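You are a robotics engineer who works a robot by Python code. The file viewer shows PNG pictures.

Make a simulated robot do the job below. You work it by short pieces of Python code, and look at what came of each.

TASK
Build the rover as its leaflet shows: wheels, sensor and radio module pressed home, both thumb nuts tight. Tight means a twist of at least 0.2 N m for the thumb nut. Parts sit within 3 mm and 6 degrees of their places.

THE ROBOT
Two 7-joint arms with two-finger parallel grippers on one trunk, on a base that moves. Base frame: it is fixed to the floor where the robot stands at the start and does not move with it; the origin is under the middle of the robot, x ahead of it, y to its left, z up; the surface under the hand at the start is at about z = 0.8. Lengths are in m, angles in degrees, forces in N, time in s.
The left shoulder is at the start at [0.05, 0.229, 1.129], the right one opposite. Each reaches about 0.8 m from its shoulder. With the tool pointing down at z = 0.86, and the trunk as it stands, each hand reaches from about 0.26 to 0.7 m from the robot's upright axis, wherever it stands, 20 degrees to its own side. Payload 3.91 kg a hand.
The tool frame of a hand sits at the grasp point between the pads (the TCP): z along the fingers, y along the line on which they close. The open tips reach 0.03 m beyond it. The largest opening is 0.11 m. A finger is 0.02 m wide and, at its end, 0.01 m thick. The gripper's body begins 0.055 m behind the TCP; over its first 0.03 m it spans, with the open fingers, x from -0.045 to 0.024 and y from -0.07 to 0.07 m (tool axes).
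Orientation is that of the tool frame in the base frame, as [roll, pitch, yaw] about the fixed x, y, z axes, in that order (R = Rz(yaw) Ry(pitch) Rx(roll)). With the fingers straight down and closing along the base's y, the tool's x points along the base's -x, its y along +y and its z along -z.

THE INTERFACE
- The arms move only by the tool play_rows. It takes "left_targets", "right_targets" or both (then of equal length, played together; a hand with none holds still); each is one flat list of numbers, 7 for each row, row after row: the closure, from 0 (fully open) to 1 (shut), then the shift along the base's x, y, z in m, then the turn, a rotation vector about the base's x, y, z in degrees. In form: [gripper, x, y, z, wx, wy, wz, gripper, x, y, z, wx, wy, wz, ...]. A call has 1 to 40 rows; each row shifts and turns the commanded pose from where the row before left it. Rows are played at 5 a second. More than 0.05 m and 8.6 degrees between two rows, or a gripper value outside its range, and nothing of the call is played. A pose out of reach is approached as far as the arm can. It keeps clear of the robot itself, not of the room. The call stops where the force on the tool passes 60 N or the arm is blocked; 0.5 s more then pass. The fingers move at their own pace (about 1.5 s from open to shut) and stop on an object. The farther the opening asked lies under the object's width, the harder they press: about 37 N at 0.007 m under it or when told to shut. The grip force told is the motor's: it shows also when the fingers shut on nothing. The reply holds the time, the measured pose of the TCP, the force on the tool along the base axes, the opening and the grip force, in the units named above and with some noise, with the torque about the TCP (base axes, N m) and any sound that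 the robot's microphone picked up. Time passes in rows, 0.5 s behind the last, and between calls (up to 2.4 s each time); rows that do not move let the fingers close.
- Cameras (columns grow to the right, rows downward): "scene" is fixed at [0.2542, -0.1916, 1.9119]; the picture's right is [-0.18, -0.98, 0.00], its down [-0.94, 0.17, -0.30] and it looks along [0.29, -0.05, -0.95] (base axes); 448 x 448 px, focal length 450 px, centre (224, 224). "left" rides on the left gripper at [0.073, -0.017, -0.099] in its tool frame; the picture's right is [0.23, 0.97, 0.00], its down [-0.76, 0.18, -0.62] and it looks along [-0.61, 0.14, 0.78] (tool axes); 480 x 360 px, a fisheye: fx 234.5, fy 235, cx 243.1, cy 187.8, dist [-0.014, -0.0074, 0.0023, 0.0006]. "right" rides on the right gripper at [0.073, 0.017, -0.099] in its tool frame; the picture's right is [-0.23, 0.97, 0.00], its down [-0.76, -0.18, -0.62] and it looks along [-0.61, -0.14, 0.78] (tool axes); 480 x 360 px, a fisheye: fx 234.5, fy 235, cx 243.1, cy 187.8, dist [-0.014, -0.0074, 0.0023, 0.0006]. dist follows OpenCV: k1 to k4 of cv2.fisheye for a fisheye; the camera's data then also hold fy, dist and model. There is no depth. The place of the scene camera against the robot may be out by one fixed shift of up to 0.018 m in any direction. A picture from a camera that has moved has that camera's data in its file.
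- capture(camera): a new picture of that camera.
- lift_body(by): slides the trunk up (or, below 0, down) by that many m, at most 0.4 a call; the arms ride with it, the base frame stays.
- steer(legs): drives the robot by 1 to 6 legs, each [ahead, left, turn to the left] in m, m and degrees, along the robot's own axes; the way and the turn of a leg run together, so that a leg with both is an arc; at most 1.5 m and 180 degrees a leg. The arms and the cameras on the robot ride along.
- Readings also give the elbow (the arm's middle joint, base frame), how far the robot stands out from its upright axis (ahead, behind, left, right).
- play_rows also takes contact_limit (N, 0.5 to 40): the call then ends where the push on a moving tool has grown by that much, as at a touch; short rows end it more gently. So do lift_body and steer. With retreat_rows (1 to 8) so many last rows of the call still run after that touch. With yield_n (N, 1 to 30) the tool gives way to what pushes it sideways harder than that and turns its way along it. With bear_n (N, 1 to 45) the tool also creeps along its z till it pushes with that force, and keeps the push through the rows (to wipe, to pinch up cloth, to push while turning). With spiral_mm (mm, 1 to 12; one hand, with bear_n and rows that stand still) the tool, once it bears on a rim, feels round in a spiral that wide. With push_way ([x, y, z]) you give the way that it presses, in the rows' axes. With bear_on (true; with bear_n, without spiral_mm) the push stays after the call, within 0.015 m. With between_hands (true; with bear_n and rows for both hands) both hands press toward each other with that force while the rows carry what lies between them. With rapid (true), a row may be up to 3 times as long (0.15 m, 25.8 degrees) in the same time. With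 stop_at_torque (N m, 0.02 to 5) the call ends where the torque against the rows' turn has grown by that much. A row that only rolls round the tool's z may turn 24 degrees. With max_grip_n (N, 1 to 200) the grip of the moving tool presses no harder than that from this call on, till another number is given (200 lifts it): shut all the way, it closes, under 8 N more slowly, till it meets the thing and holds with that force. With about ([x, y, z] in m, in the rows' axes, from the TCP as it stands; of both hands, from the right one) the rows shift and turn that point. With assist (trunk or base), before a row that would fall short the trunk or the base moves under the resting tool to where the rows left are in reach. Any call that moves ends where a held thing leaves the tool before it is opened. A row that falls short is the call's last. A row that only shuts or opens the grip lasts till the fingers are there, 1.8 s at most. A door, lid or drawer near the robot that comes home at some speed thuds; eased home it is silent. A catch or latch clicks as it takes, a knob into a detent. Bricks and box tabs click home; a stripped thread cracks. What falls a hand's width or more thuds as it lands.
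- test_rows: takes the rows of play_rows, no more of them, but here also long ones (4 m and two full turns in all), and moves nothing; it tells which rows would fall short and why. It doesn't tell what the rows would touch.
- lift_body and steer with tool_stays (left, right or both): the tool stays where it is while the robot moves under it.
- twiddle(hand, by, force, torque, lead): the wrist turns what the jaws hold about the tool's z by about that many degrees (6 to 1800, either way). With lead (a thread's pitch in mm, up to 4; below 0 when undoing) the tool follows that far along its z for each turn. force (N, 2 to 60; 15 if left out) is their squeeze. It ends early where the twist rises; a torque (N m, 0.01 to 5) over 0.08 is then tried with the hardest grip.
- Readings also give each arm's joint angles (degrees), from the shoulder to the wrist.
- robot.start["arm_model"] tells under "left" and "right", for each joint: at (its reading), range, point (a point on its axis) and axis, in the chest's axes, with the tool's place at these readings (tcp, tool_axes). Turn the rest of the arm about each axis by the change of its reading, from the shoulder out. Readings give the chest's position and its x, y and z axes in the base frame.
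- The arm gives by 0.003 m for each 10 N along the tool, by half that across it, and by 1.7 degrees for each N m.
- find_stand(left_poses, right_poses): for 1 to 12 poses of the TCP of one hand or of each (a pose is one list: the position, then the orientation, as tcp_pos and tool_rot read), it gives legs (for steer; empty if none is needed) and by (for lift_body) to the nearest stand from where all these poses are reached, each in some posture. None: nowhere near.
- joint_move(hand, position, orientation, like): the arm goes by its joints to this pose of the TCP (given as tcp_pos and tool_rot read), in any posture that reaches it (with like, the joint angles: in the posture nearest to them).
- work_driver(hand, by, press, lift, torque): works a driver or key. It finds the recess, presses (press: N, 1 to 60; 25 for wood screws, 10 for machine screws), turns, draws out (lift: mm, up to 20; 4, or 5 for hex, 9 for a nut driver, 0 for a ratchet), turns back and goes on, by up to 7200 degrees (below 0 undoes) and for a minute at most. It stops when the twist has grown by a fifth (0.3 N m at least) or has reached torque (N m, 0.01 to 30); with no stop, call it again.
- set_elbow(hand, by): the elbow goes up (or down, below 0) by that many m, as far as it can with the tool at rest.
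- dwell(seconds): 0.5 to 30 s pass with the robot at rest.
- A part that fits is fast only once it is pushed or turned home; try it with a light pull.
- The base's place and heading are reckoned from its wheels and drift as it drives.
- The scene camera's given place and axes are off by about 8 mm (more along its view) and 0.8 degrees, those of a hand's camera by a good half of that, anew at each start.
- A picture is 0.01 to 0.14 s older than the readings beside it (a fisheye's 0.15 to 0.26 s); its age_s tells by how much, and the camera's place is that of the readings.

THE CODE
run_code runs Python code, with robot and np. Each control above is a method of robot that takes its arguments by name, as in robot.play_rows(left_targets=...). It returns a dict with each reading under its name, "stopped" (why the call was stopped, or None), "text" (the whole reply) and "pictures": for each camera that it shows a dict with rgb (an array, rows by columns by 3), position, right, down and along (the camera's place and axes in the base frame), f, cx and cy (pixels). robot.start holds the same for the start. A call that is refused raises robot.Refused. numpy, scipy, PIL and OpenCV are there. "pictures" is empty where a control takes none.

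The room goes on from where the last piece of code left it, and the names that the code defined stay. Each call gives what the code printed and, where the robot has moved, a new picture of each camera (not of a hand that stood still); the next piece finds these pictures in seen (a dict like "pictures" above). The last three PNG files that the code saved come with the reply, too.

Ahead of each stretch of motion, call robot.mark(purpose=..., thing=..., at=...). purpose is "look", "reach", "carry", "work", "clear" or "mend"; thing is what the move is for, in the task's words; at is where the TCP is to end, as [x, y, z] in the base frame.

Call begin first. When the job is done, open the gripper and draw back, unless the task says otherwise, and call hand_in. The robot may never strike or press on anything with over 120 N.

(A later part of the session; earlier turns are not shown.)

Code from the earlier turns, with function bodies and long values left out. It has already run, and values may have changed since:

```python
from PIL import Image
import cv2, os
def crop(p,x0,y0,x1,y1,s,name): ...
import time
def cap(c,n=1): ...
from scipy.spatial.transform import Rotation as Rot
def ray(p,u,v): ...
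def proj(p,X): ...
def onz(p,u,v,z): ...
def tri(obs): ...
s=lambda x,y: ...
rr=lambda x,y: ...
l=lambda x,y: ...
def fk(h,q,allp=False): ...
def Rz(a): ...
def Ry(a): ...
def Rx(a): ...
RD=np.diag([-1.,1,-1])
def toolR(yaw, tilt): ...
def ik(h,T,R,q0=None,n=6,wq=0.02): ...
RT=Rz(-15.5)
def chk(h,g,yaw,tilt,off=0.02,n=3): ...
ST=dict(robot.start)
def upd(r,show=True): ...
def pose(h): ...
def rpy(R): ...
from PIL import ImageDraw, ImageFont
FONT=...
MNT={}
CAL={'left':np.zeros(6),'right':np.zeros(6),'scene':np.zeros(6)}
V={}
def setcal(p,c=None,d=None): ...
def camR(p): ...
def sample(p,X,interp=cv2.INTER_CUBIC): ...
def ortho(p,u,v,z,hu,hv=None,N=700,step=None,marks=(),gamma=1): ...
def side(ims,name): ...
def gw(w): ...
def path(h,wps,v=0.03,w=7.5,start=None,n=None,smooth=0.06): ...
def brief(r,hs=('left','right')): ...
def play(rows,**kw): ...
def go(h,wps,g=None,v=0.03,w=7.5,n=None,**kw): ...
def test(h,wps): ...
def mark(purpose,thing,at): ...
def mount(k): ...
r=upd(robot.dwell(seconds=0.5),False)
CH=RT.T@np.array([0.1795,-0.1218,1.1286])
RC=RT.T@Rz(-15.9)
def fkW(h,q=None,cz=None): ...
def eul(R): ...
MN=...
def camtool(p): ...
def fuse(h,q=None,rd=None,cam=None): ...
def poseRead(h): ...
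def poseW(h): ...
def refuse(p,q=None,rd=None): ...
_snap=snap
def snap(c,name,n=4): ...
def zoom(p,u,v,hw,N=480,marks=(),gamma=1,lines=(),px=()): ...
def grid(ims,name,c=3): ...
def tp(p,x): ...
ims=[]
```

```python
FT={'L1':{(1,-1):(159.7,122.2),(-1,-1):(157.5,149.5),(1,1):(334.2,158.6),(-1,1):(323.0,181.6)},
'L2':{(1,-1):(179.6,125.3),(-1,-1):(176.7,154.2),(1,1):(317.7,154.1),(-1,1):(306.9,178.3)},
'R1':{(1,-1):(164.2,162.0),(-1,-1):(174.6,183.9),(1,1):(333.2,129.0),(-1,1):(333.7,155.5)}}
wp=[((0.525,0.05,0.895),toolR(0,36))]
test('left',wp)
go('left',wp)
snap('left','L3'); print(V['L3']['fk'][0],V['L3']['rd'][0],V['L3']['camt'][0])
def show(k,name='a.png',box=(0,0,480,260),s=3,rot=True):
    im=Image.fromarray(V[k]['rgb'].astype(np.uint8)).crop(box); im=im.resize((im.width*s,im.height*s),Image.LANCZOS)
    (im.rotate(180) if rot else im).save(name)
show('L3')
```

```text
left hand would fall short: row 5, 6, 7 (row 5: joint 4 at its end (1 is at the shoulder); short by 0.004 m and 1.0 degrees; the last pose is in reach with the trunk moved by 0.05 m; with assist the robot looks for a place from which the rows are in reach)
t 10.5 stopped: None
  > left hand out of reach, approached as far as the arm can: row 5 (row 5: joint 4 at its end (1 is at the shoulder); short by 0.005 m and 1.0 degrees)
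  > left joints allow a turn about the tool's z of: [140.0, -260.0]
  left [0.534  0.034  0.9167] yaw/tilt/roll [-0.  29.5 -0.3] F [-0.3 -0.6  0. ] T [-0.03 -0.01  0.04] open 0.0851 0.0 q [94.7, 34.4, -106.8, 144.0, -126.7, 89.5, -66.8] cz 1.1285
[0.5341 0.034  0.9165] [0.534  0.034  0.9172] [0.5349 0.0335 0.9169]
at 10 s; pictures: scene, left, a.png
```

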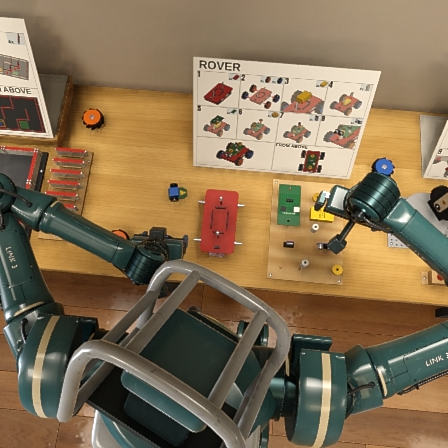

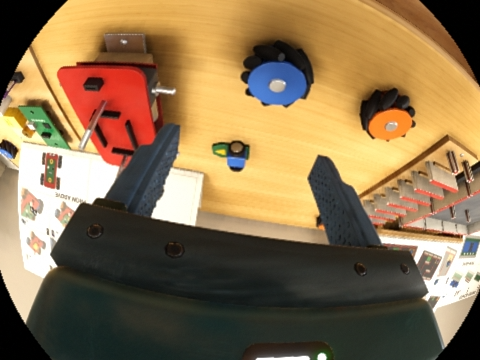

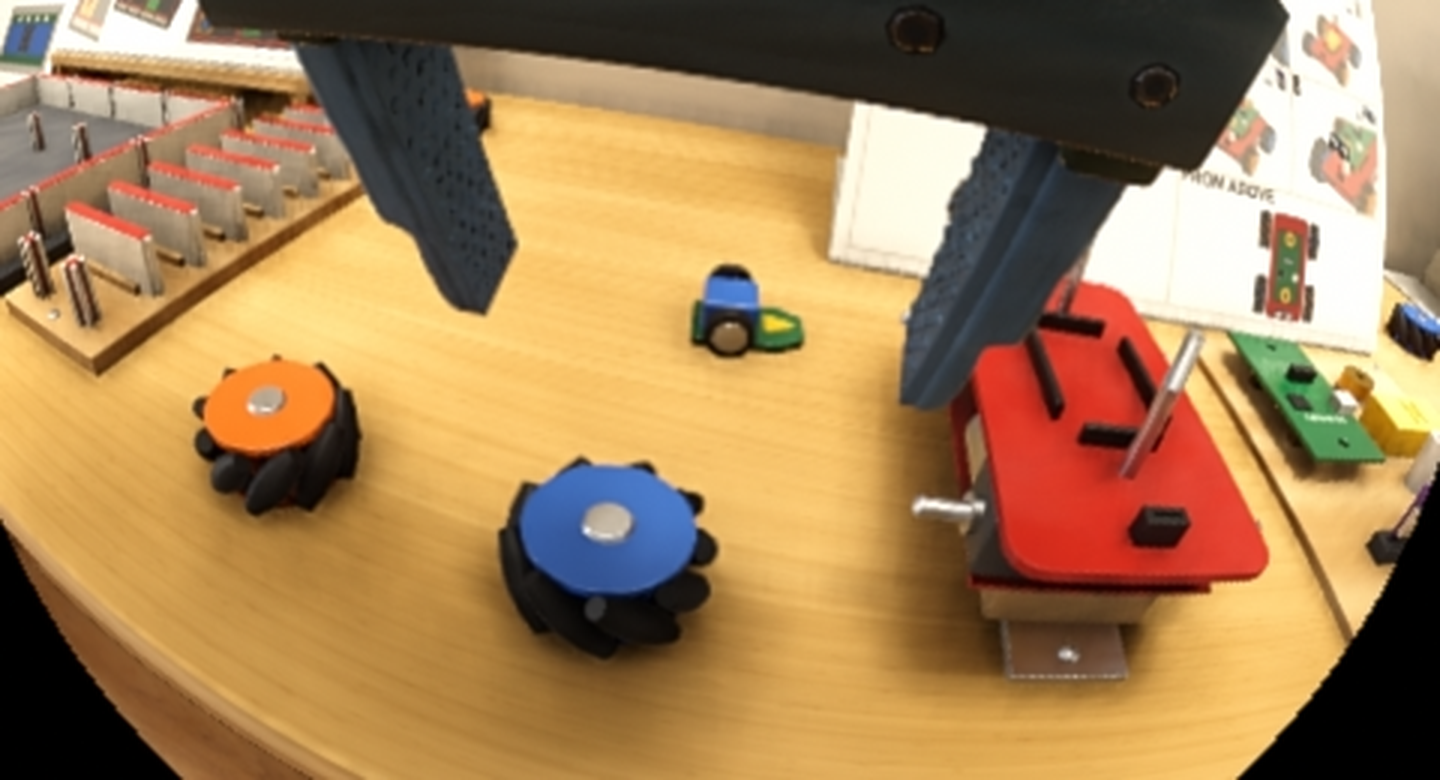

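```python
def o2p(k,u,v,z): return tuple(proj(V[k],np.array([u/1000,v/1000,z])))
def oa(k,x,y): return o2p(k,780-y*.3,230-x*.3,.83)
def ob(k,x,y): return o2p(k,780-y*.3,-200-(x-(733 if k=='R1' else 0))*.3,.82)
def sh(x,y,H=260): return (479.5-x/3,H-.5-y/3)
OB={'blue1':{'L1':oa('L1',601,787),'L2':oa('L2',602,790),'L3':sh(607,520)},
'or1':{'L1':oa('L1',214,787),'L2':oa('L2',214,790),'L3':sh(265,399)},
'ax_nl':{'L1':oa('L1',848,725),'L2':oa('L2',858,724),'L3':sh(913,508)},
'ax_fl':{'L1':oa('L1',847,380),'L2':oa('L2',858,369)},
'ax_nr':{'L1':oa('L1',1257,722),'L2':oa('L2',1277,721)},
'ax_fr':{'L1':oa('L1',1257,378),'L2':oa('L2',1277,367)},
'stud_n_top':{'L1':oa('L1',1024,650),'L2':oa('L2',1127,600),'L3':sh(1196,335)},
'stud_n_bot':{'L1':oa('L1',1047,690),'L2':oa('L2',1077,682),'L3':sh(1128,473)},
'sock':{'L1':oa('L1',1043,780),'L2':oa('L2',1086,771),'L3':sh(1165,517)},
'toy':{'L1':oa('L1',638,315),'L2':oa('L2',636,325),'L3':sh(731,290)},
'pcb_hn':{'L1':ob('L1',208,472),'R1':ob('R1',932,450),'L3':sh(1343,442)},
'spA':{'L1':ob('L1',461,502),'R1':ob('R1',1162,480)},
'spB':{'L1':ob('L1',383,831),'R1':ob('R1',1083,810)},
'nutA':{'L1':ob('L1',453,232),'R1':ob('R1',1179,215)},
'nutB':{'L1':ob('L1',634,859),'R1':ob('R1',1360,838)},
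'tr_nr':{'L1':ob('L1',632,947),'R1':ob('R1',1375,926)},
'tr_fr':{'L1':ob('L1',633,129),'R1':ob('R1',1376,118)},
'pcb_hf':{'R1':ob('R1',932,157),'L3':sh(1271,347)},
}
PT={}
for n_,o in OB.items():
    X,e=tri([(V[k],*uv) for k,uv in o.items()]); PT[n_]=X; print(n_,X,e)
side([zoom(V['L3'],130,90,60,700,gamma=.7),zoom(V['L3'],277,75,42,700,gamma=.55)],'a.png')
side([ortho(V[k],0.63,-0.31,0.82,0.15,0.11,N=1000) for k in ('L2','L3')],'b.png')
ortho(V['R1'],0.66,-0.04,0.83,0.11,0.15,N=1000).save('c.png')
```

```text
blue1 [0.5448 0.0524 0.8238] [array([-0.1, -0.1]), array([0.6, 0.4]), array([-0.7, -0.4])]
or1 [0.5447 0.1715 0.8234] [array([0.3, 0. ]), array([0.2, 0.1]), array([-0.8, -0.4])]
ax_nl [ 0.5611 -0.0266  0.8356] [array([-0.4, -0.2]), array([0.9, 0.4]), array([-0.4,  0.1])]
ax_fl [ 0.66   -0.0277  0.8424] [array([-0.1, -0.1]), array([0.1, 0.2])]
ax_nr [ 0.56   -0.1468  0.8431] [array([-0. , -0.4]), array([0.1, 0.6])]
ax_fr [ 0.6601 -0.1467  0.8432] [array([-0.1, -0.2]), array([0.1, 0.2])]
stud_n_top [ 0.5666 -0.0873  0.8985] [array([-0.5, -0.3]), array([0.9, 0.1]), array([-0.1,  0.5])]
stud_n_bot [ 0.5671 -0.0874  0.8523] [array([-0.3, -0.5]), array([0.5, 0.4]), array([0.1, 0.4])]
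sock [ 0.5406 -0.0874  0.8601] [array([-0.5, -0.4]), array([1.1, 0.5]), array([-0.5,  0.3])]
toy [0.6907 0.0432 0.8205] [array([0.2, 0.1]), array([0.6, 0.3]), array([-0.9, -0.6])]
pcb_hn [ 0.6398 -0.2614  0.8224] [array([0. , 1.2]), array([-1.8, -2.1]), array([0.3, 1.2])]
spA [ 0.6239 -0.3273  0.8428] [array([-0.3,  1.5]), array([-0.8, -1.8])]
spB [ 0.5315 -0.3055  0.8406] [array([-0.2,  1.9]), array([-1.4, -2.1])]
nutA [ 0.7085 -0.333   0.8273] [array([-0.3,  0.9]), array([-0.4, -1.2])]
nutB [ 0.525  -0.3872  0.8247] [array([-0.1,  1.6]), array([-1.4, -1.7])]
tr_nr [ 0.4992 -0.3951  0.811 ] [array([-0. ,  1.5]), array([-1.3, -1.4])]
tr_fr [ 0.7458 -0.3935  0.8157] [array([-0.2,  0.7]), array([-0.2, -0.8])]
pcb_hf [ 0.7287 -0.2612  0.8232] [array([-0.9, -0.7]), array([0.4, 0.9])]
at 10 s; pictures: a.png, b.png, c.png
```

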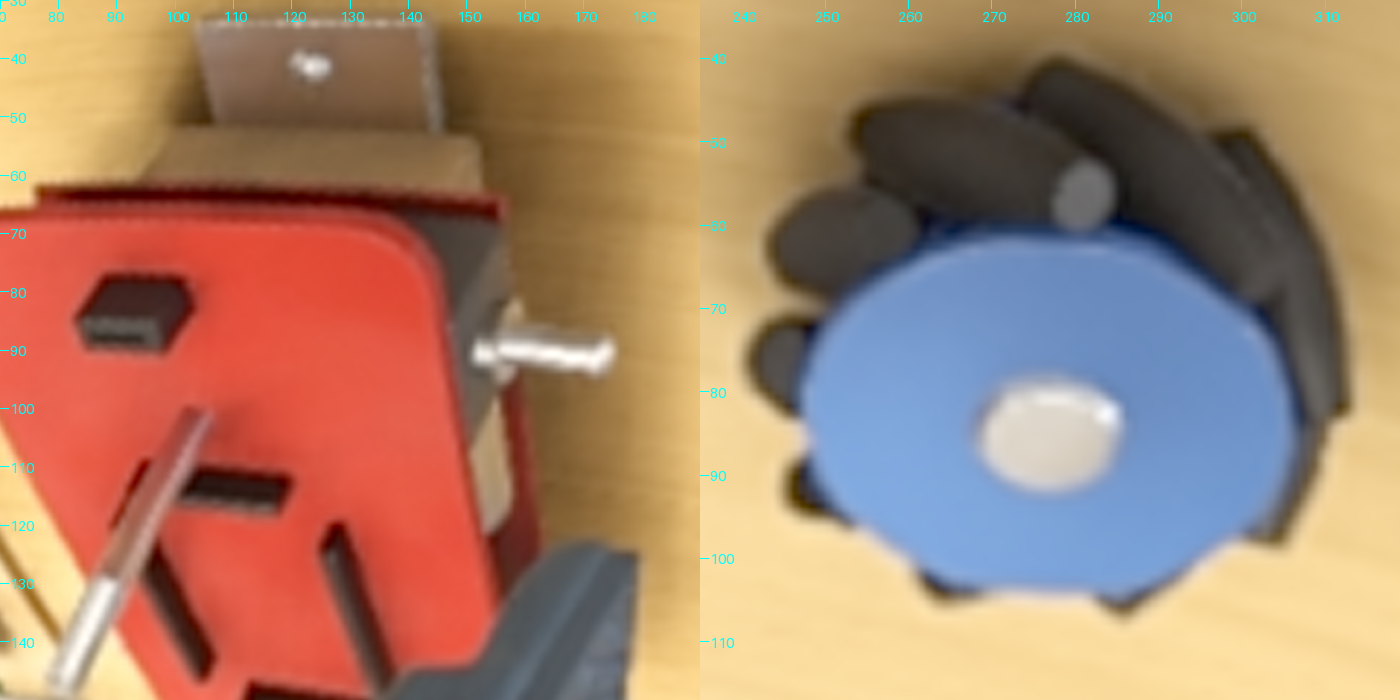

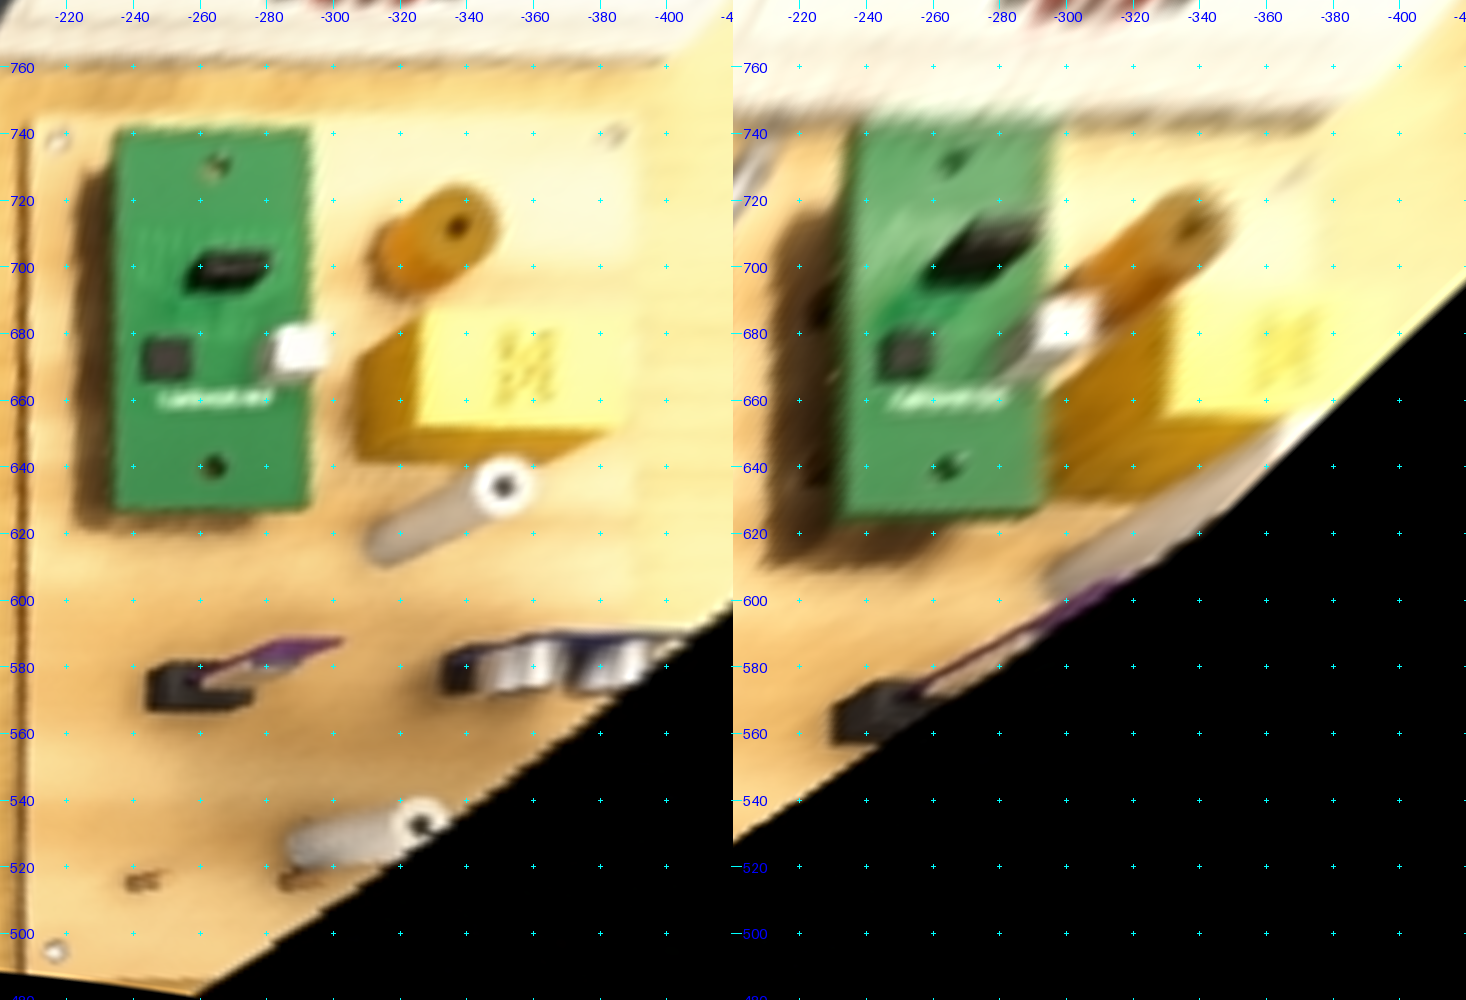

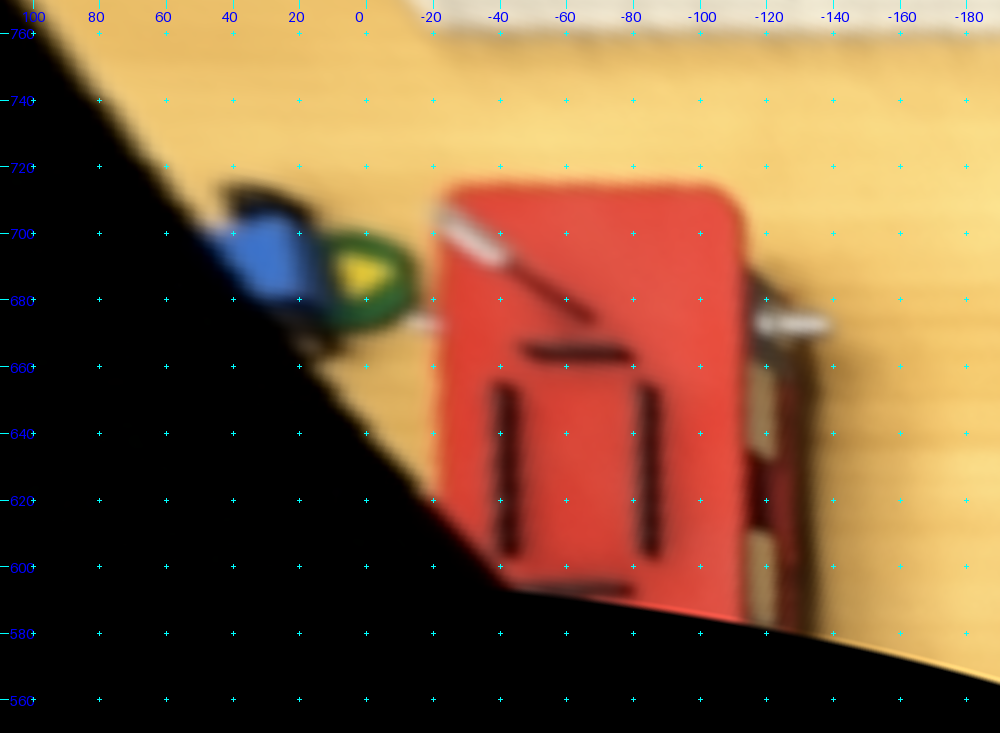

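```python
from scipy.ndimage import map_coordinates
ob2=lambda k,x,y:o2p(k,780-y*.3,-200-(x-(733 if k=='L3' else 0))*.3,.82)
oc=lambda x,y:o2p('R1',770-y*.3,110-x*.3,.83)
for n_,k,x,y in [('pcb_hn','L2',214,466),('pcb_hf','L2',216,166),('spA','L2',504,486),('spB','L2',420,825),('nutA','L2',457,227),('nutA','L3',1190,227),('tr_fr','L2',613,136),('pcb_hn','L3',950,465),('pcb_hf','L3',955,161)]: OB[n_][k]=ob2(k,x,y)
OB['tr_nl']={'L1':ob('L1',77,950),'L2':ob2('L2',55,951)}; OB['tr_fl']={'L1':ob('L1',77,131),'L2':ob2('L2',58,140)}
OB['chip']={'L2':ob2('L2',167,358),'L3':ob2('L3',906,352),'R1':ob('R1',882,344)}
OB['ax_fr']['R1']=oc(830,324); OB['stud_f_bot']={'L1':oa('L1',1046,376),'R1':oc(590,318)}; OB['stud_f_top']={'L1':oa('L1',1022,290),'R1':oc(447,215)}
PR={}; SG={}
def par(n_,val,sig): PR[n_]=np.array(val,float); SG[n_]=(np.array(val,float),np.ones(len(val))*sig)
for h in ('left','right'): par('cal_'+h,np.zeros(6),np.array([.003]*3+[.006]*3))
par('fing',[0.0015,0.01,0.03],np.array([.002,.002,.0005]))
par('ch',[0.612,-0.0873,0.,0.852,0.083,0.0425,0.003],np.array([.02,.02,.05,.02,.02,.02,.001]))
par('d_blue1',[0.5448,0.0524,0.8228,0.0235],.02); par('d_or1',[0.5447,0.1715,0.8225,0.0235],.02)
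par('pcb',[0.6843,-0.2613,0,0.8228,0.055,0.028,0.0016],np.array([.02,.02,.05,.02,.02,.02,.0005]))
def rectf(n_,r=0.011,m=8):
    def f(P,o):
        cu,cv,a,z,hl,hw,t=P[n_]; s_=np.linspace(-1,1,m); X=[];N=[]
        for sg in (-1,1):
            X+=[np.c_[np.full(m,sg*hl),s_*(hw-r),np.zeros(m)],np.c_[s_*(hl-r),np.full(m,sg*hw),np.zeros(m)]]; N+=[np.tile([sg,0,0],(m,1)),np.tile([0,sg,0],(m,1))]
        c_,s2=np.cos(a),np.sin(a); R=np.array([[c_,-s2,0],[s2,c_,0],[0,0,1]]); X=np.vstack(X)@R.T+[cu,cv,z]; N=np.vstack(N)@R.T
        X[:,2]-=t*(((o-X)*N).sum(1)>0); return X,N
    return f
def discf(n_,t=0.0015,m=24):
    def f(P,o):
        a=np.arange(m)*2*np.pi/m; N=np.c_[np.cos(a),np.sin(a),a*0]; X=P[n_][:3]+N*P[n_][3]
        X[:,2]-=t*(((o-X)*N).sum(1)>0); return X,N
    return f
isred=lambda c:(c[...,0]>1.75*c[...,1])&(c[...,0]>70)
isblue=lambda c:(c[...,2]>1.3*c[...,0])&(c[...,2]>60)
isor=lambda c:(c[...,0]>1.45*c[...,1])&(c[...,0]>120)
isgreen=lambda c:(c[...,1]>1.15*c[...,0])
FE={'ch':(rectf('ch'),isred),'d_blue1':(discf('d_blue1'),isblue),'d_or1':(discf('d_or1'),isor),'pcb':(rectf('pcb',0.006,6),isgreen)}
ED={}
def prof(p,uv): return np.stack([map_coordinates(p['rgb'][...,c],[uv[...,1],uv[...,0]],order=1,mode='nearest') for c in range(3)],-1)
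def occl(p,uv):
    if p['cam']=='scene': return np.zeros(len(uv),bool)
    if 'mask' not in p:
        m=np.zeros((360,480),np.uint8); w=p['open']/2
        for sg in (-1,1):
            pts=[(x,sg*y,z) for z,xs,ys in ((.032,.012,(w-.003,w+.016)),(0,.016,(w-.003,w+.027)),(-.03,.018,(w-.003,w+.03)),(-.055,.02,(w-.003,w+.03))) for x in (-xs,xs) for y in ys]
            cv2.fillConvexPoly(m,cv2.convexHull(proj(p,tp(p,pts)).astype(np.int32)),1)
        B=np.array([[0,195],[75,198],[240,228],[420,243],[479,243],[479,359],[0,359]])
        if p['cam']=='right': B[:,0]=np.clip(495-B[:,0],0,479); B[[4,5],0]=0
        cv2.fillPoly(m,[B],1); yy,xx=np.mgrid[:360,:480]; m[np.hypot(xx-243,yy-188)>250]=1; m[:4]=1; m[:,:4]=1; m[:,-4:]=1; p['mask']=m
    i=np.clip(np.round(uv).astype(int),0,[479,359]); return p['mask'][i[:,1],i[:,0]]>0
def edges(p,X,N,test_,rng=3.,T=None):
    uv=proj(p,X); T=np.cross(N,[0,0,1.]) if T is None else T; t2=proj(p,X+T*1e-4)-uv; n2=np.c_[-t2[:,1],t2[:,0]]; n2/=np.linalg.norm(n2,axis=1)[:,None]
    n2*=np.sign(((proj(p,X+N*1e-4)-uv)*n2).sum(1))[:,None]
    s_=np.arange(-rng-2,rng+2.01,.1); C=prof(p,uv[:,None]+s_[None,:,None]*n2[:,None]); oc_=occl(p,uv); out=[]
    for i in range(len(X)):
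        if oc_[i]: continue
        m=test_(C[i]); tr=np.where(m[19:-21]&~m[20:-20])[0]+19
        if len(tr)==0: continue
        j=tr[np.argmin(abs(s_[tr]))]
        for it in range(2):
            j=int(np.clip(round(j),17,len(s_)-18)); a,b=C[i,j-17],C[i,j+17]; d=a-b
            fr=np.clip((C[i,j-17:j+18]-b)@d/(d@d+1e-9),0,1); j=j-17+fr.sum()-.5
        if np.linalg.norm(d)<45 or not test_(a) or test_(b): continue
        out.append((i,*(uv[i]+n2[i]*(s_[0]+.1*j)),*n2[i]))
    return np.array(out).reshape(-1,5)
def meas(n_,k,rng=3.):
    f,t_=FE[n_]; ED[n_,k]=edges(V[k],*f(PR,V[k]['position']),t_,rng)
PF={}; PS={}; EX={}
def resid(P,det=None,views=None):
    out=[]
    for k,p in V.items():
        if 'dv_'+k in P and (views is None or k in views): setcal(p,P['cal_'+p['cam']],P['dv_'+k])
    def add(key,r,s_):
        out.append(np.ravel(r)/s_)
        if det is not None: det[key]=np.ravel(r)
    for n_,o in OB.items():
        X=PF[n_](P) if n_ in PF else P['p_'+n_]
        for k,uv in o.items():
            if views is None or k in views: add((n_,k),proj(V[k],X)-uv,PS.get(n_,.4))
    for (n_,k),E in ED.items():
        if len(E) and (views is None or k in views):
            X,_=FE[n_][0](P,V[k]['p0']); add((n_,k),((proj(V[k],X[E[:,0].astype(int)])-E[:,1:3])*E[:,3:]).sum(1),.5)
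    for k,o in FT.items():
        if views is None or k in views:
            e,hw,z=P['fing']; p=V[k]; q=dict(p); setcal(q,P['cal_'+p['cam']],np.zeros(6))
            add(('ft',k),proj(q,tp(p,[(a*hw,b*(p['open']/2+e),z) for a,b in o]))-np.array(list(o.values())),.7)
    for n_,f in EX.items(): add(('ex',n_),f(P),1)
    return np.concatenate(out)
def solve(names=None,views=None,verbose=True,thr=0.9):
    for n_,o in OB.items():
        if n_ not in PF and 'p_'+n_ not in PR: par('p_'+n_,tri([(V[k],*uv) for k,uv in o.items()])[0],.05)
    for k in set(k for o in OB.values() for k in o)|set(k for _,k in ED):
        if 'dv_'+k not in PR: par('dv_'+k,np.zeros(6),np.array([.0005]*3+[.0012]*3))
    names=names or list(PR); ix=np.cumsum([0]+[len(PR[n_]) for n_ in names])
    sg=np.concatenate([SG[n_][1] for n_ in names]); x0=np.concatenate([SG[n_][0] for n_ in names]); x=np.concatenate([PR[n_] for n_ in names])
    def f(x,vs=views):
        P=dict(PR); P.update({n_:x[ix[i]:ix[i+1]] for i,n_ in enumerate(names)}); return resid(P,None,vs)
    for it in range(3):
        r=f(x); J=np.stack([(f(x+np.eye(len(x))[i]*1e-6)-r)/1e-6 for i in range(len(x))],1); dx=np.zeros(len(x))
        for j in range(8):
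            w=1/np.sqrt(1+((r+J@dx)/1.5)**2) if j else np.ones(len(r)); H=(J.T*w)@J+np.diag(sg**-2.); dx=-np.linalg.solve(H,(J.T*w)@r+(x-x0)/sg**2)
        x=x+dx
        if abs(dx).max()<5e-4: break
    sd=np.sqrt(np.diag(np.linalg.inv(H)))
    for i,n_ in enumerate(names): PR[n_]=x[ix[i]:ix[i+1]]; SD[n_]=sd[ix[i]:ix[i+1]]
    for h in ('left','right'): CAL[h]=PR['cal_'+h]
    for k,p in V.items():
        if 'dv_'+k in PR: p['dv']=PR['dv_'+k]
        setcal(p)
    det={}; r=resid(PR,det,views); print('rms',r.std().round(2),'n',len(r))
    if verbose: print({k:(v.round(1) if len(v)<3 else float(np.sqrt((v**2).mean()).round(2))) for k,v in det.items() if np.sqrt((v**2).mean())>thr*.7})
SD={}
def pp(*ns):
    for n_ in PR:
        if any(n_.startswith(a) for a in ns): print(n_,(PR[n_]*1000).round(1),'+-',(SD.get(n_,np.zeros(1))*1000).round(1))
for n_ in OB:
    if n_.startswith(('ax_','stud','toy','sock')): PS[n_]=.7
t=time.time(); solve()
for it in range(2):
    for k in ('L1','L2','L3','R1'):
        for n_ in FE: meas(n_,k,4 if it==0 else 2)
    solve()
print(time.time()-t); pp('')
print({k:len(v) for k,v in ED.items()})
```

```text
rms 0.35 n 150
{}
rms 0.95 n 446
{('blue1', 'L2'): array([1.4, 0.2]), ('or1', 'L2'): array([ 0.9, -0. ]), ('ax_nl', 'L2'): array([1.1, 0.2]), ('sock', 'L2'): array([1.1, 0.3]), ('toy', 'L2'): array([1.1, 0.4]), ('toy', 'L3'): array([-0.9, -0.5]), ('d_or1', 'L1'): 0.73, ('d_or1', 'L2'): 0.82, ('ch', 'L3'): 0.96, ('d_or1', 'L3'): 0.69}
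rms 0.83 n 458
{('blue1', 'L2'): array([1.3, 0.2]), ('ax_nl', 'L2'): array([1.1, 0.2]), ('sock', 'L2'): array([1.2, 0.4]), ('toy', 'L2'): array([1. , 0.3]), ('toy', 'L3'): array([-0.8, -0.4]), ('d_or1', 'L1'): 0.77, ('d_or1', 'L2'): 0.71, ('d_or1', 'L3'): 0.67}
2.2877702713012695
cal_left [-3.4  1.9  3.2  9.7  2.3  2.2] +- [0.4 0.6 1.2 2.5 2.1 1.9]
cal_right [-1.6 -2.4 -2.6 -4.5 -7.7 -5.5] +- [0.6 0.7 1.3 3.8 3.4 2.1]
fing [ 1.7  9.8 30. ] +- [0.5 0.2 0.5]
ch [613.  -88.7   5.1 852.1  82.4  42.2   3.7] +- [1.  0.4 3.1 1.1 0.3 0.2 0.5]
d_blue1 [546.5  49.6 824.2  23.3] +- [1.  0.6 1.1 0.1]
d_or1 [546.8 168.6 823.5  23.6] +- [1.1 1.1 1.2 0.2]
pcb [ 683.  -263.7    1.7  820.4   55.4   28.4    1.7] +- [1.2 0.6 5.  1.3 0.3 0.2 0.4]
p_blue1 [545.   49.1 826.5] +- [1.2 0.7 1.4]
p_or1 [544.9 166.1 826.4] +- [1.3 1.4 1.6]
p_ax_nl [561.9 -28.9 836.6] +- [1.3 0.7 1.6]
p_ax_fl [658.8 -30.3 843.6] +- [3.  1.  4.4]
p_ax_nr [ 560.7 -148.3  843.1] +- [1.5 1.3 3.3]
p_ax_fr [ 661.7 -148.9  840.4] +- [1.5 0.9 2. ]
p_stud_n_top [568.2 -89.3 898.3] +- [1.1 0.7 1.2]
p_stud_n_bot [567.9 -89.3 852.9] +- [1.2 0.7 1.4]
p_sock [542.  -89.2 860.6] +- [1.1 0.8 1.3]
p_toy [689.5  40.1 820.9] +- [2.2 1.1 2.1]
p_pcb_hn [ 639.5 -263.3  820.6] +- [1.2 0.7 1.4]
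p_spA [ 624.9 -331.1  835.4] +- [1.3 0.9 1.7]
p_spB [ 530.6 -308.4  835.9] +- [1.1 0.7 1.7]
p_nutA [ 711.7 -337.3  818.2] +- [1.4 1.  1.6]
p_nutB [ 524.  -391.9  818.3] +- [1.2 1.4 3.6]
p_tr_nr [ 497.6 -399.6  805.7] +- [1.2 1.5 3.8]
p_tr_fr [ 750.8 -400.2  805.1] +- [1.9 1.4 2.2]
p_pcb_hf [ 727.9 -263.7  820.2] +- [1.4 0.9 1.5]
p_tr_nl [ 496.6 -227.7  806. ] +- [1.1 1.3 2.4]
p_tr_fl [ 748.1 -226.4  807. ] +- [2.4 1.4 2.8]
p_chip [ 671.3 -248.9  821.1] +- [1.3 0.8 1.4]
p_stud_f_bot [657.8 -88.1 850.8] +- [2.1 1.6 3.4]
p_stud_f_top [658.5 -87.5 895.4] +- [1.9 1.4 2.8]
dv_L1 [ 0.4  0.4 -0.3 -1.1  1.  -1.5] +- [0.4 0.4 0.4 1.  0.9 0.9]
dv_L2 [-0.  -0.2  0.3  0.2 -0.3  0.4] +- [0.4 0.4 0.3 1.1 0.9 0.8]
dv_R1 [-0.1 -0.2  0.1 -0.  -0.4  0.2] +- [0.5 0.5 0.5 1.2 1.2 1.1]
dv_L3 [-0.3  0.  -0.1  1.1 -0.4  0.8] +- [0.4 0.4 0.4 1.1 1.  1. ]
{('ch', 'L1'): 32, ('d_blue1', 'L1'): 24, ('d_or1', 'L1'): 24, ('pcb', 'L1'): 14, ('ch', 'L2'): 24, ('d_blue1', 'L2'): 24, ('d_or1', 'L2'): 23, ('pcb', 'L2'): 19, ('ch', 'L3'): 15, ('d_blue1', 'L3'): 24, ('d_or1', 'L3'): 24, ('pcb', 'L3'): 22, ('ch', 'R1'): 16, ('d_blue1', 'R1'): 0, ('d_or1', 'R1'): 0, ('pcb', 'R1'): 23}
at 10 s; pictures: none, as the robot has not moved
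```

```python
def chshift(p,u,v,hw=7):
    out=[]
    I=cv2.GaussianBlur(p['rgb'],(0,0),0.8)
    sl=(slice(v-hw,v+hw+1),slice(u-hw,u+hw+1)); g=I[...,1]; gy,gx=np.gradient(g)
    for c in (0,2):
        A=np.c_[g[sl].ravel(),np.ones(g[sl].size),gx[sl].ravel(),gy[sl].ravel()]; x=np.linalg.lstsq(A,I[...,c][sl].ravel(),rcond=None)[0]; out.append((-x[2:]/x[0]).round(2))
    return out
for k,u,v in [('L3',68,192),('L3',66,222),('L3',200,225),('L3',200,180),('L1',122,97),('L1',134,48),('L1',270,232),('L1',404,250),('R1',285,233),('R1',335,130),('R1',415,205)]: print(k,u,v,chshift(V[k],u,v))
grid([zoom(V[k],*proj(V[k],PR[n_][[0,1,3 if n_=='ch' else 2]]),hw,px=ED[n_,k][:,1:3],marks=FE[n_][0](PR,V[k]['p0'])[0],N=700) for k,n_,hw in [('L2','d_or1',22),('L2','d_blue1',26),('L3','ch',60),('L1','ch',50)]],'a.png',2)
```

```text
L3 68 192 [array([ 0.01, -0.04]), array([-0.01,  0.07])]
L3 66 222 [array([ 0.08, -0.08]), array([ 0.01, -0.09])]
L3 200 225 [array([-0.36, -0.05]), array([0.4 , 0.08])]
L3 200 180 [array([-0.27,  0.34]), array([ 0.22, -0.37])]
L1 122 97 [array([-0.23,  0.39]), array([ 0.22, -0.41])]
L1 134 48 [array([-0.26,  0.02]), array([ 0.23, -0.02])]
L1 270 232 [array([-0.42, -0.61]), array([0.63, 0.78])]
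L1 404 250 [array([0.21, 0.06]), array([-0.11,  0.02])]
R1 285 233 [array([ 0.17, -0.01]), array([0.28, 0.14])]
R1 335 130 [array([-0.  , -0.04]), array([0.  , 0.06])]
R1 415 205 [array([-0.13,  0.02]), array([-0.04, -0.04])]
at 10 s; pictures: a.png
```

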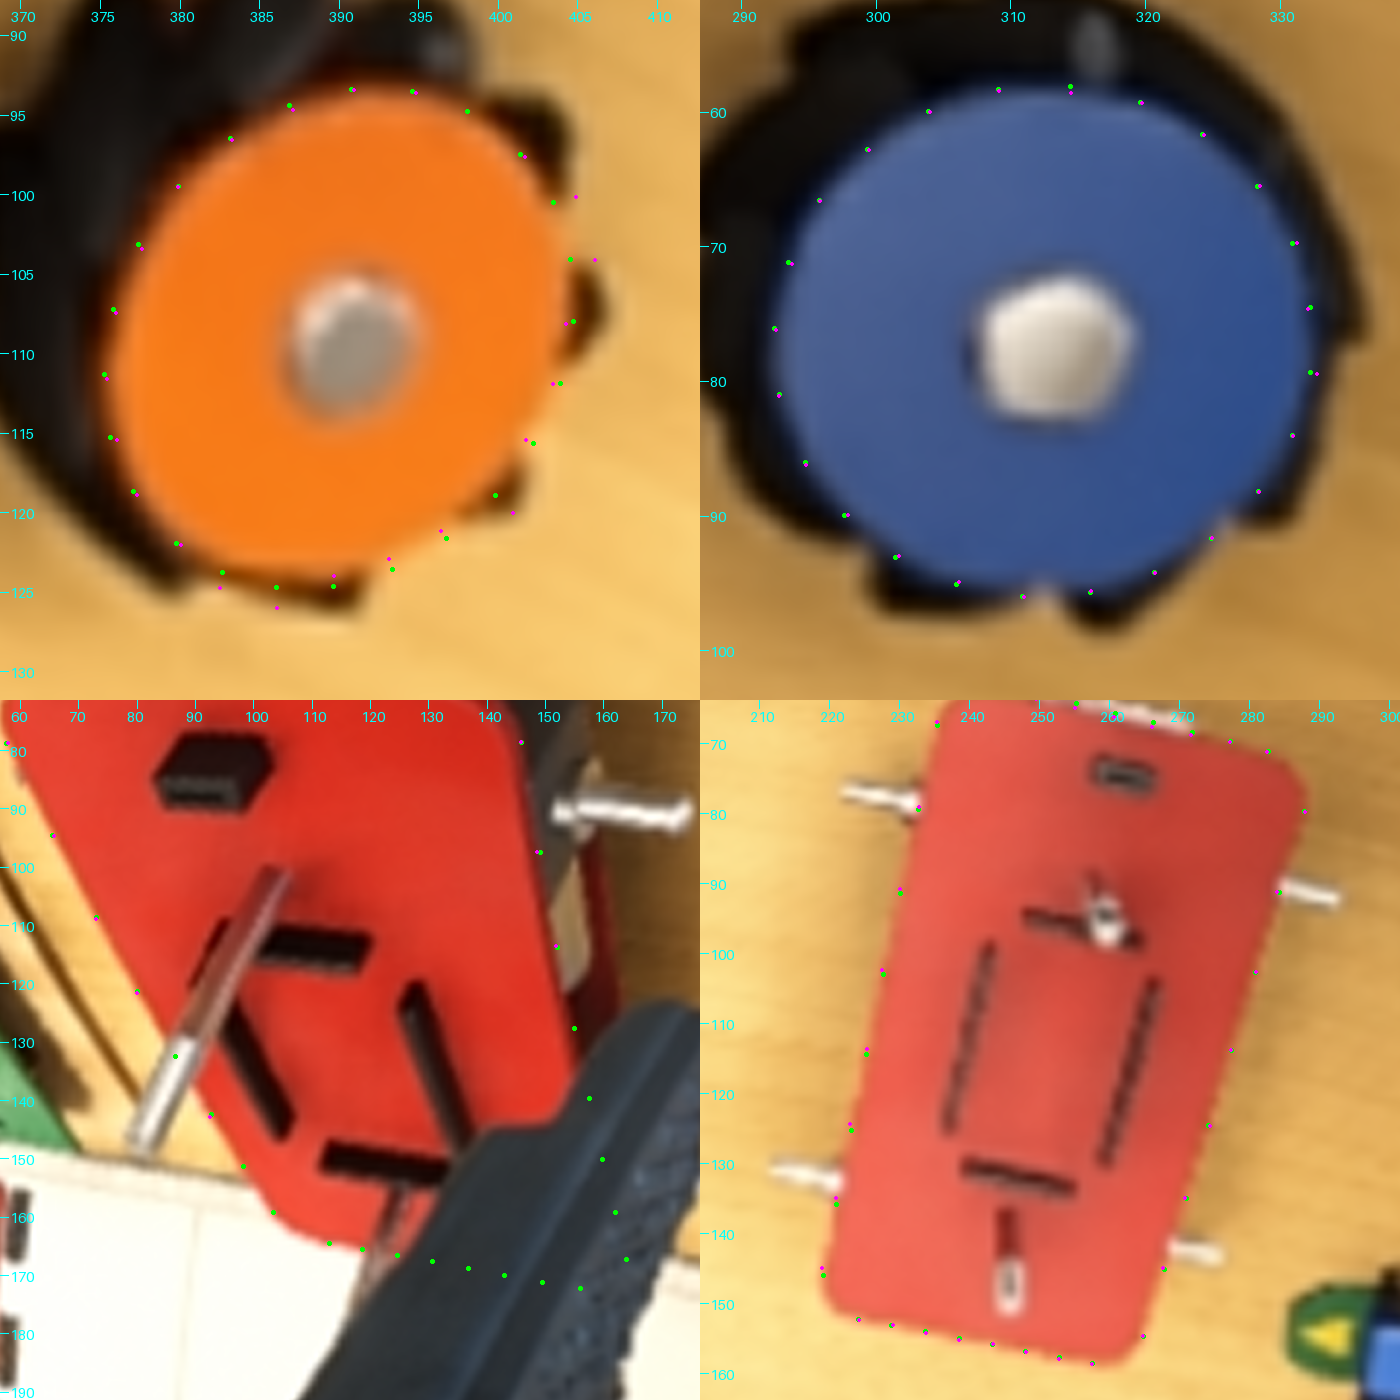

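```python
def fixobs(k,uv,z):
    p=V[k]; a=setcal(dict(p),np.zeros(6),np.zeros(6)); X=onz(a,*uv,z)
    t,R=p['camt']; b=dict(p); b['p0']=t+R@MN[p['cam']][0]; b['R0']=R@MN[p['cam']][1]; setcal(b,np.zeros(6),np.zeros(6)); return tuple(proj(b,X))
for n_ in ['blue1','or1','ax_nl','ax_fl','ax_nr','ax_fr','stud_n_top','stud_n_bot','sock','toy','stud_f_bot','stud_f_top']:
    for k in ('L1','L2'):
        if k in OB[n_]: OB[n_][k]=fixobs(k,OB[n_][k],.83)
for n_ in ['pcb_hn','spA','spB','nutA','nutB','tr_nr','tr_fr','pcb_hf','tr_nl','tr_fl','chip']:
    for k in ('L1','R1'):
        if k in OB[n_]: OB[n_][k]=fixobs(k,OB[n_][k],.82)
def chp(P,a,b,c):
    cu,cv,an,z=P['ch'][:4]; return np.array([cu+a*np.cos(an)-b*np.sin(an),cv+a*np.sin(an)+b*np.cos(an),z+c])
par('ax',[0.05,0.06,-0.015,0],np.array([.005,.005,.01,.001])); par('stud',[0.045,0.046,0],np.array([.005,.01,.001]))
for n_,a,b in (('nl',-1,1),('fl',1,1),('nr',-1,-1),('fr',1,-1)):
    PF['ax_'+n_]=lambda P,a=a,b=b:chp(P,a*P['ax'][0]+P['ax'][3],b*P['ax'][1],P['ax'][2])
for n_,a in (('n',-1),('f',1)):
    for m,c in (('top',1),('bot',0)): PF['stud_%s_%s'%(n_,m)]=lambda P,a=a,c=c:chp(P,a*P['stud'][0]+P['stud'][2],0,c*P['stud'][1])
for n_ in PF: PR.pop('p_'+n_,None)
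solve(); pp('cal','fing','ch','d_','pcb','ax','stud','dv','p_')
```

```text
rms 0.75 n 458
{('d_or1', 'L1'): 0.78, ('d_or1', 'L2'): 0.7, ('d_or1', 'L3'): 0.68}
cal_left [-3.5  1.8  3.8 10.   2.7  3.3] +- [0.4 0.5 1.2 2.4 2.1 1.9]
cal_right [-1.9 -2.6 -2.2 -5.8 -5.5 -6.6] +- [0.6 0.7 1.3 3.7 3.4 2.1]
fing [ 1.5  9.8 30. ] +- [0.5 0.2 0.5]
ch [613.2 -88.5   4.5 851.7  82.3  42.2   3.6] +- [1.  0.4 2.9 1.1 0.3 0.2 0.5]
d_blue1 [546.6  49.7 824.2  23.2] +- [1.  0.6 1.1 0.1]
d_or1 [547.  168.4 823.7  23.6] +- [1.1 1.1 1.2 0.2]
pcb [ 683.6 -263.5    2.3  819.6   55.7   28.4    1.6] +- [1.2 0.6 5.  1.3 0.3 0.2 0.4]
p_blue1 [546.8  50.  824.8] +- [1.1 0.6 1.4]
p_or1 [546.6 168.2 824.7] +- [1.3 1.4 1.6]
p_sock [543.  -88.8 859.7] +- [1.1 0.7 1.3]
p_toy [691.7  41.2 819.5] +- [2.2 1.  2. ]
p_pcb_hn [ 640.3 -263.9  819.5] +- [1.2 0.7 1.4]
p_spA [ 625.6 -331.6  834.4] +- [1.2 0.8 1.7]
p_spB [ 531.3 -309.   834.7] +- [1.1 0.7 1.7]
p_nutA [ 712.5 -337.7  817.2] +- [1.4 1.  1.6]
p_nutB [ 524.8 -392.   818.4] +- [1.2 1.4 3.5]
p_tr_nr [ 498.6 -399.7  805.8] +- [1.2 1.5 3.7]
p_tr_fr [ 751.6 -400.5  804.2] +- [1.9 1.4 2.2]
p_pcb_hf [ 728.4 -263.9  819.2] +- [1.4 0.9 1.4]
p_tr_nl [ 497.4 -228.5  804.1] +- [1.1 1.3 2.4]
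p_tr_fl [ 751.2 -227.9  803.8] +- [2.4 1.4 2.8]
p_chip [ 671.8 -249.2  820.1] +- [1.3 0.8 1.4]
dv_L1 [ 0.4  0.3 -0.2 -0.8  0.9 -0.7] +- [0.4 0.4 0.4 1.  0.9 0.9]
dv_L2 [-0.2 -0.2  0.3  0.  -0.1 -0.1] +- [0.4 0.4 0.3 1.1 0.9 0.8]
dv_R1 [-0.1 -0.1  0.1 -0.2 -0.3  0. ] +- [0.5 0.5 0.5 1.2 1.2 1.1]
dv_L3 [-0.2  0.  -0.1  1.1 -0.5  0.8] +- [0.4 0.4 0.4 1.1 1.  1. ]
ax [ 50.7  60.3 -15.1   0.6] +- [0.4 0.3 0.8 0.5]
stud [44.4 45.9  0.4] +- [0.4 0.6 0.4]
at 10 s; pictures: none, as the robot has not moved
```

```python
def go(h,wps,g=None,v=0.03,w=7.5,n=None,chk=True,**kw):
    rows=path(h,wps,v,w,n=n)
    if g is not None: rows[:,0]=g
    if chk:
        tx=robot.test_rows(**{h+'_targets':rows.ravel().tolist()})['text']
        if 'would fall short' in tx and 'no row' not in tx.lower(): raise RuntimeError(tx)
    return play({h:rows},**kw)
AL=42; GZ=0.022
Rg=toolR(0,AL); gp=np.array([*PR['d_blue1'][:2],0.8158]); Tg=gp-Rg[:,2]*GZ
wp=[((0.547,gp[1],0.872),toolR(0,36)),(Tg,Rg)]
test('left',wp)
mark('reach','blue wheel',Tg)
go('left',wp,v=0.02)
snap('left','L4'); print(Tg,V['L4']['fk'][0],V['L4']['rd'][0],V['L4']['camt'][0]); show('L4')
```

```text
every row is in reach
t 12.3 stopped: None
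  > left joints allow a turn about the tool's z of: [140.0, -230.0]
  left [0.5322 0.0484 0.8331] yaw/tilt/roll [ 0.  41.9  0.2] F [-0.3 -0.2  0. ] T [0.02 0.03 0.  ] open 0.0851 0.1 q [80.8, 31.3, -125.0, 141.1, -163.3, 95.2, -57.5] cz 1.1285
[0.5319 0.0497 0.8321] [0.5321 0.0484 0.833 ] [0.5324 0.0483 0.8334] [0.5311 0.0467 0.8321]
at 12 s; pictures: scene, left, a.png
```

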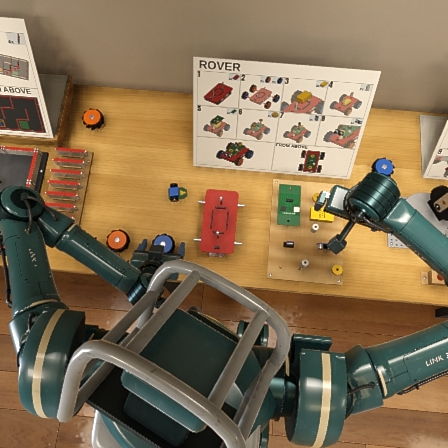

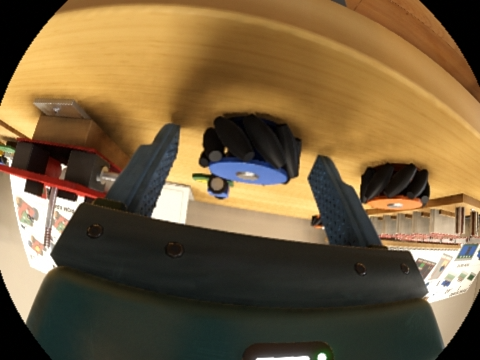

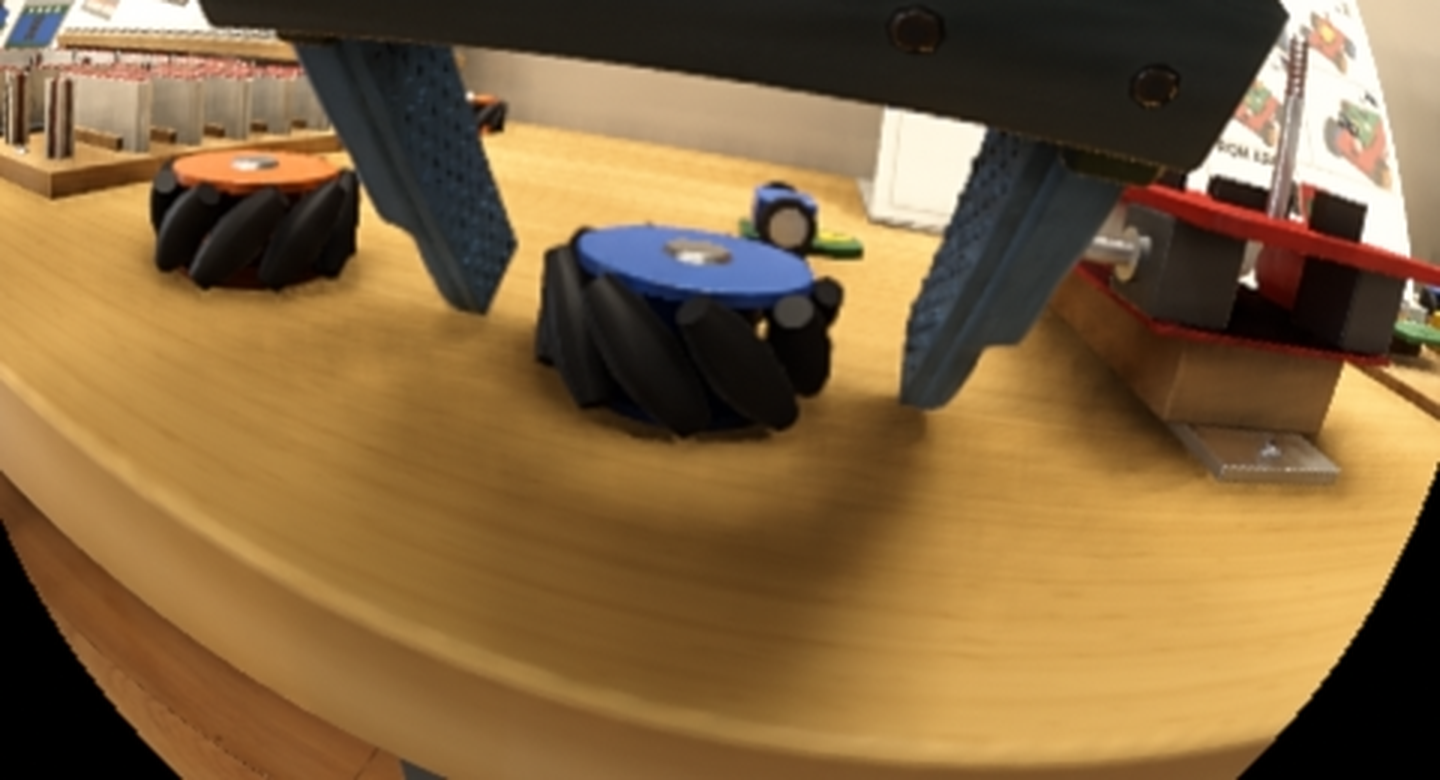

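```python
OB['blue1']['L4']=sh(697,250); OB['or1']['L4']=sh(253,161); OB['stud_n_top']['L4']=sh(1299,38)
OB['stscrew']={'L3':(123.3,41.3),'L4':sh(1270,450)}
OB['rack_c']={'L3':sh(97,375),'L4':sh(52,198)}; OB['rack_ct']={'L3':sh(92,358),'L4':sh(50,175)}
PF['blue1']=lambda P:P['d_blue1'][:3]+[0,0,P['cap'][0]]; PF['or1']=lambda P:P['d_or1'][:3]+[0,0,P['cap'][0]]; par('cap',[.001],.001)
PR.pop('p_blue1');PR.pop('p_or1')
FT['L4']=FT['L2']
solve()
for n_ in ('d_blue1','d_or1'): meas(n_,'L4',2)
solve(); pp('cal','fing','ch','d_','ax','stud','dv','p_sts','p_rack','cap')
ax=PR['ax']; p=V['L4']
grid([zoom(p,70,165,60,N=700,gamma=.7,marks=list(FE['ch'][0](PR,p['p0'])[0])+[chp(PR,-ax[0]+ax[3],b,ax[2]) for b in (.03,.035,.04,.045,.05,.06)]),
zoom(p,250,150,60,N=700,gamma=.6,px=ED['d_blue1','L4'][:,1:3],marks=list(FE['d_blue1'][0](PR,p['p0'])[0]),lines=[[np.r_[PR['d_blue1'][:2]+r_*np.array([np.cos(a),np.sin(a)]),z] for a in np.linspace(0,6.3,40)] for r_,z in ((.0235,.80),(.028,.812))])],'a.png')
t,R=p['tool']; print(t+R[:,2]*GZ)
```

```text
rms 0.74 n 484
{('d_or1', 'L1'): 0.8, ('d_or1', 'L2'): 0.7, ('d_or1', 'L3'): 0.68}
rms 0.89 n 518
{('d_or1', 'L1'): 0.82, ('d_or1', 'L2'): 0.7, ('d_or1', 'L3'): 0.68, ('d_blue1', 'L4'): 1.03, ('d_or1', 'L4'): 0.94}
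cal_left [-3.5  1.9  3.2 10.   2.1  3.6] +- [0.3 0.5 1.1 2.1 2.  1.6]
cal_right [-2.  -2.4 -2.8 -4.9 -5.1 -6.5] +- [0.6 0.7 1.1 3.5 3.3 2. ]
fing [ 1.6  9.9 29.9] +- [0.4 0.2 0.5]
ch [612.4 -88.6   3.8 852.8  82.1  42.    3.6] +- [0.8 0.4 2.8 0.8 0.3 0.2 0.5]
d_blue1 [546.2  49.3 825.4  23.1] +- [0.9 0.4 0.7 0.1]
d_or1 [545.9 166.5 826.3  23.3] +- [0.9 0.7 0.7 0.1]
dv_L1 [ 0.6  0.1 -0.1 -0.5  1.2 -1. ] +- [0.4 0.4 0.4 1.  0.9 0.9]
dv_L2 [-0.2 -0.2  0.2  0.   0.1 -0.4] +- [0.3 0.4 0.3 1.  0.9 0.8]
dv_R1 [-0.1 -0.1  0.  -0.2 -0.3  0. ] +- [0.5 0.5 0.5 1.2 1.2 1.1]
dv_L3 [-0.6  0.6 -0.   0.5 -0.7  1.3] +- [0.3 0.3 0.3 1.1 0.9 0.9]
ax [ 50.6  60.1 -15.1   0.6] +- [0.4 0.3 0.8 0.5]
stud [44.3 46.1  0.3] +- [0.4 0.5 0.4]
cap [0.8] +- [0.2]
p_stscrew [539.6 -87.4 804.4] +- [1.  0.8 0.9]
p_rack_c [536.4 277.8 800.3] +- [1.4 2.2 1.1]
p_rack_ct [536.8 278.7 808.3] +- [1.4 2.2 1.1]
dv_L4 [ 0.3 -0.5 -0.1  0.4 -0.3 -0.2] +- [0.4 0.4 0.4 1.2 1.1 1.1]
[0.5467 0.0482 0.8166]
at 12 s; pictures: a.png
```

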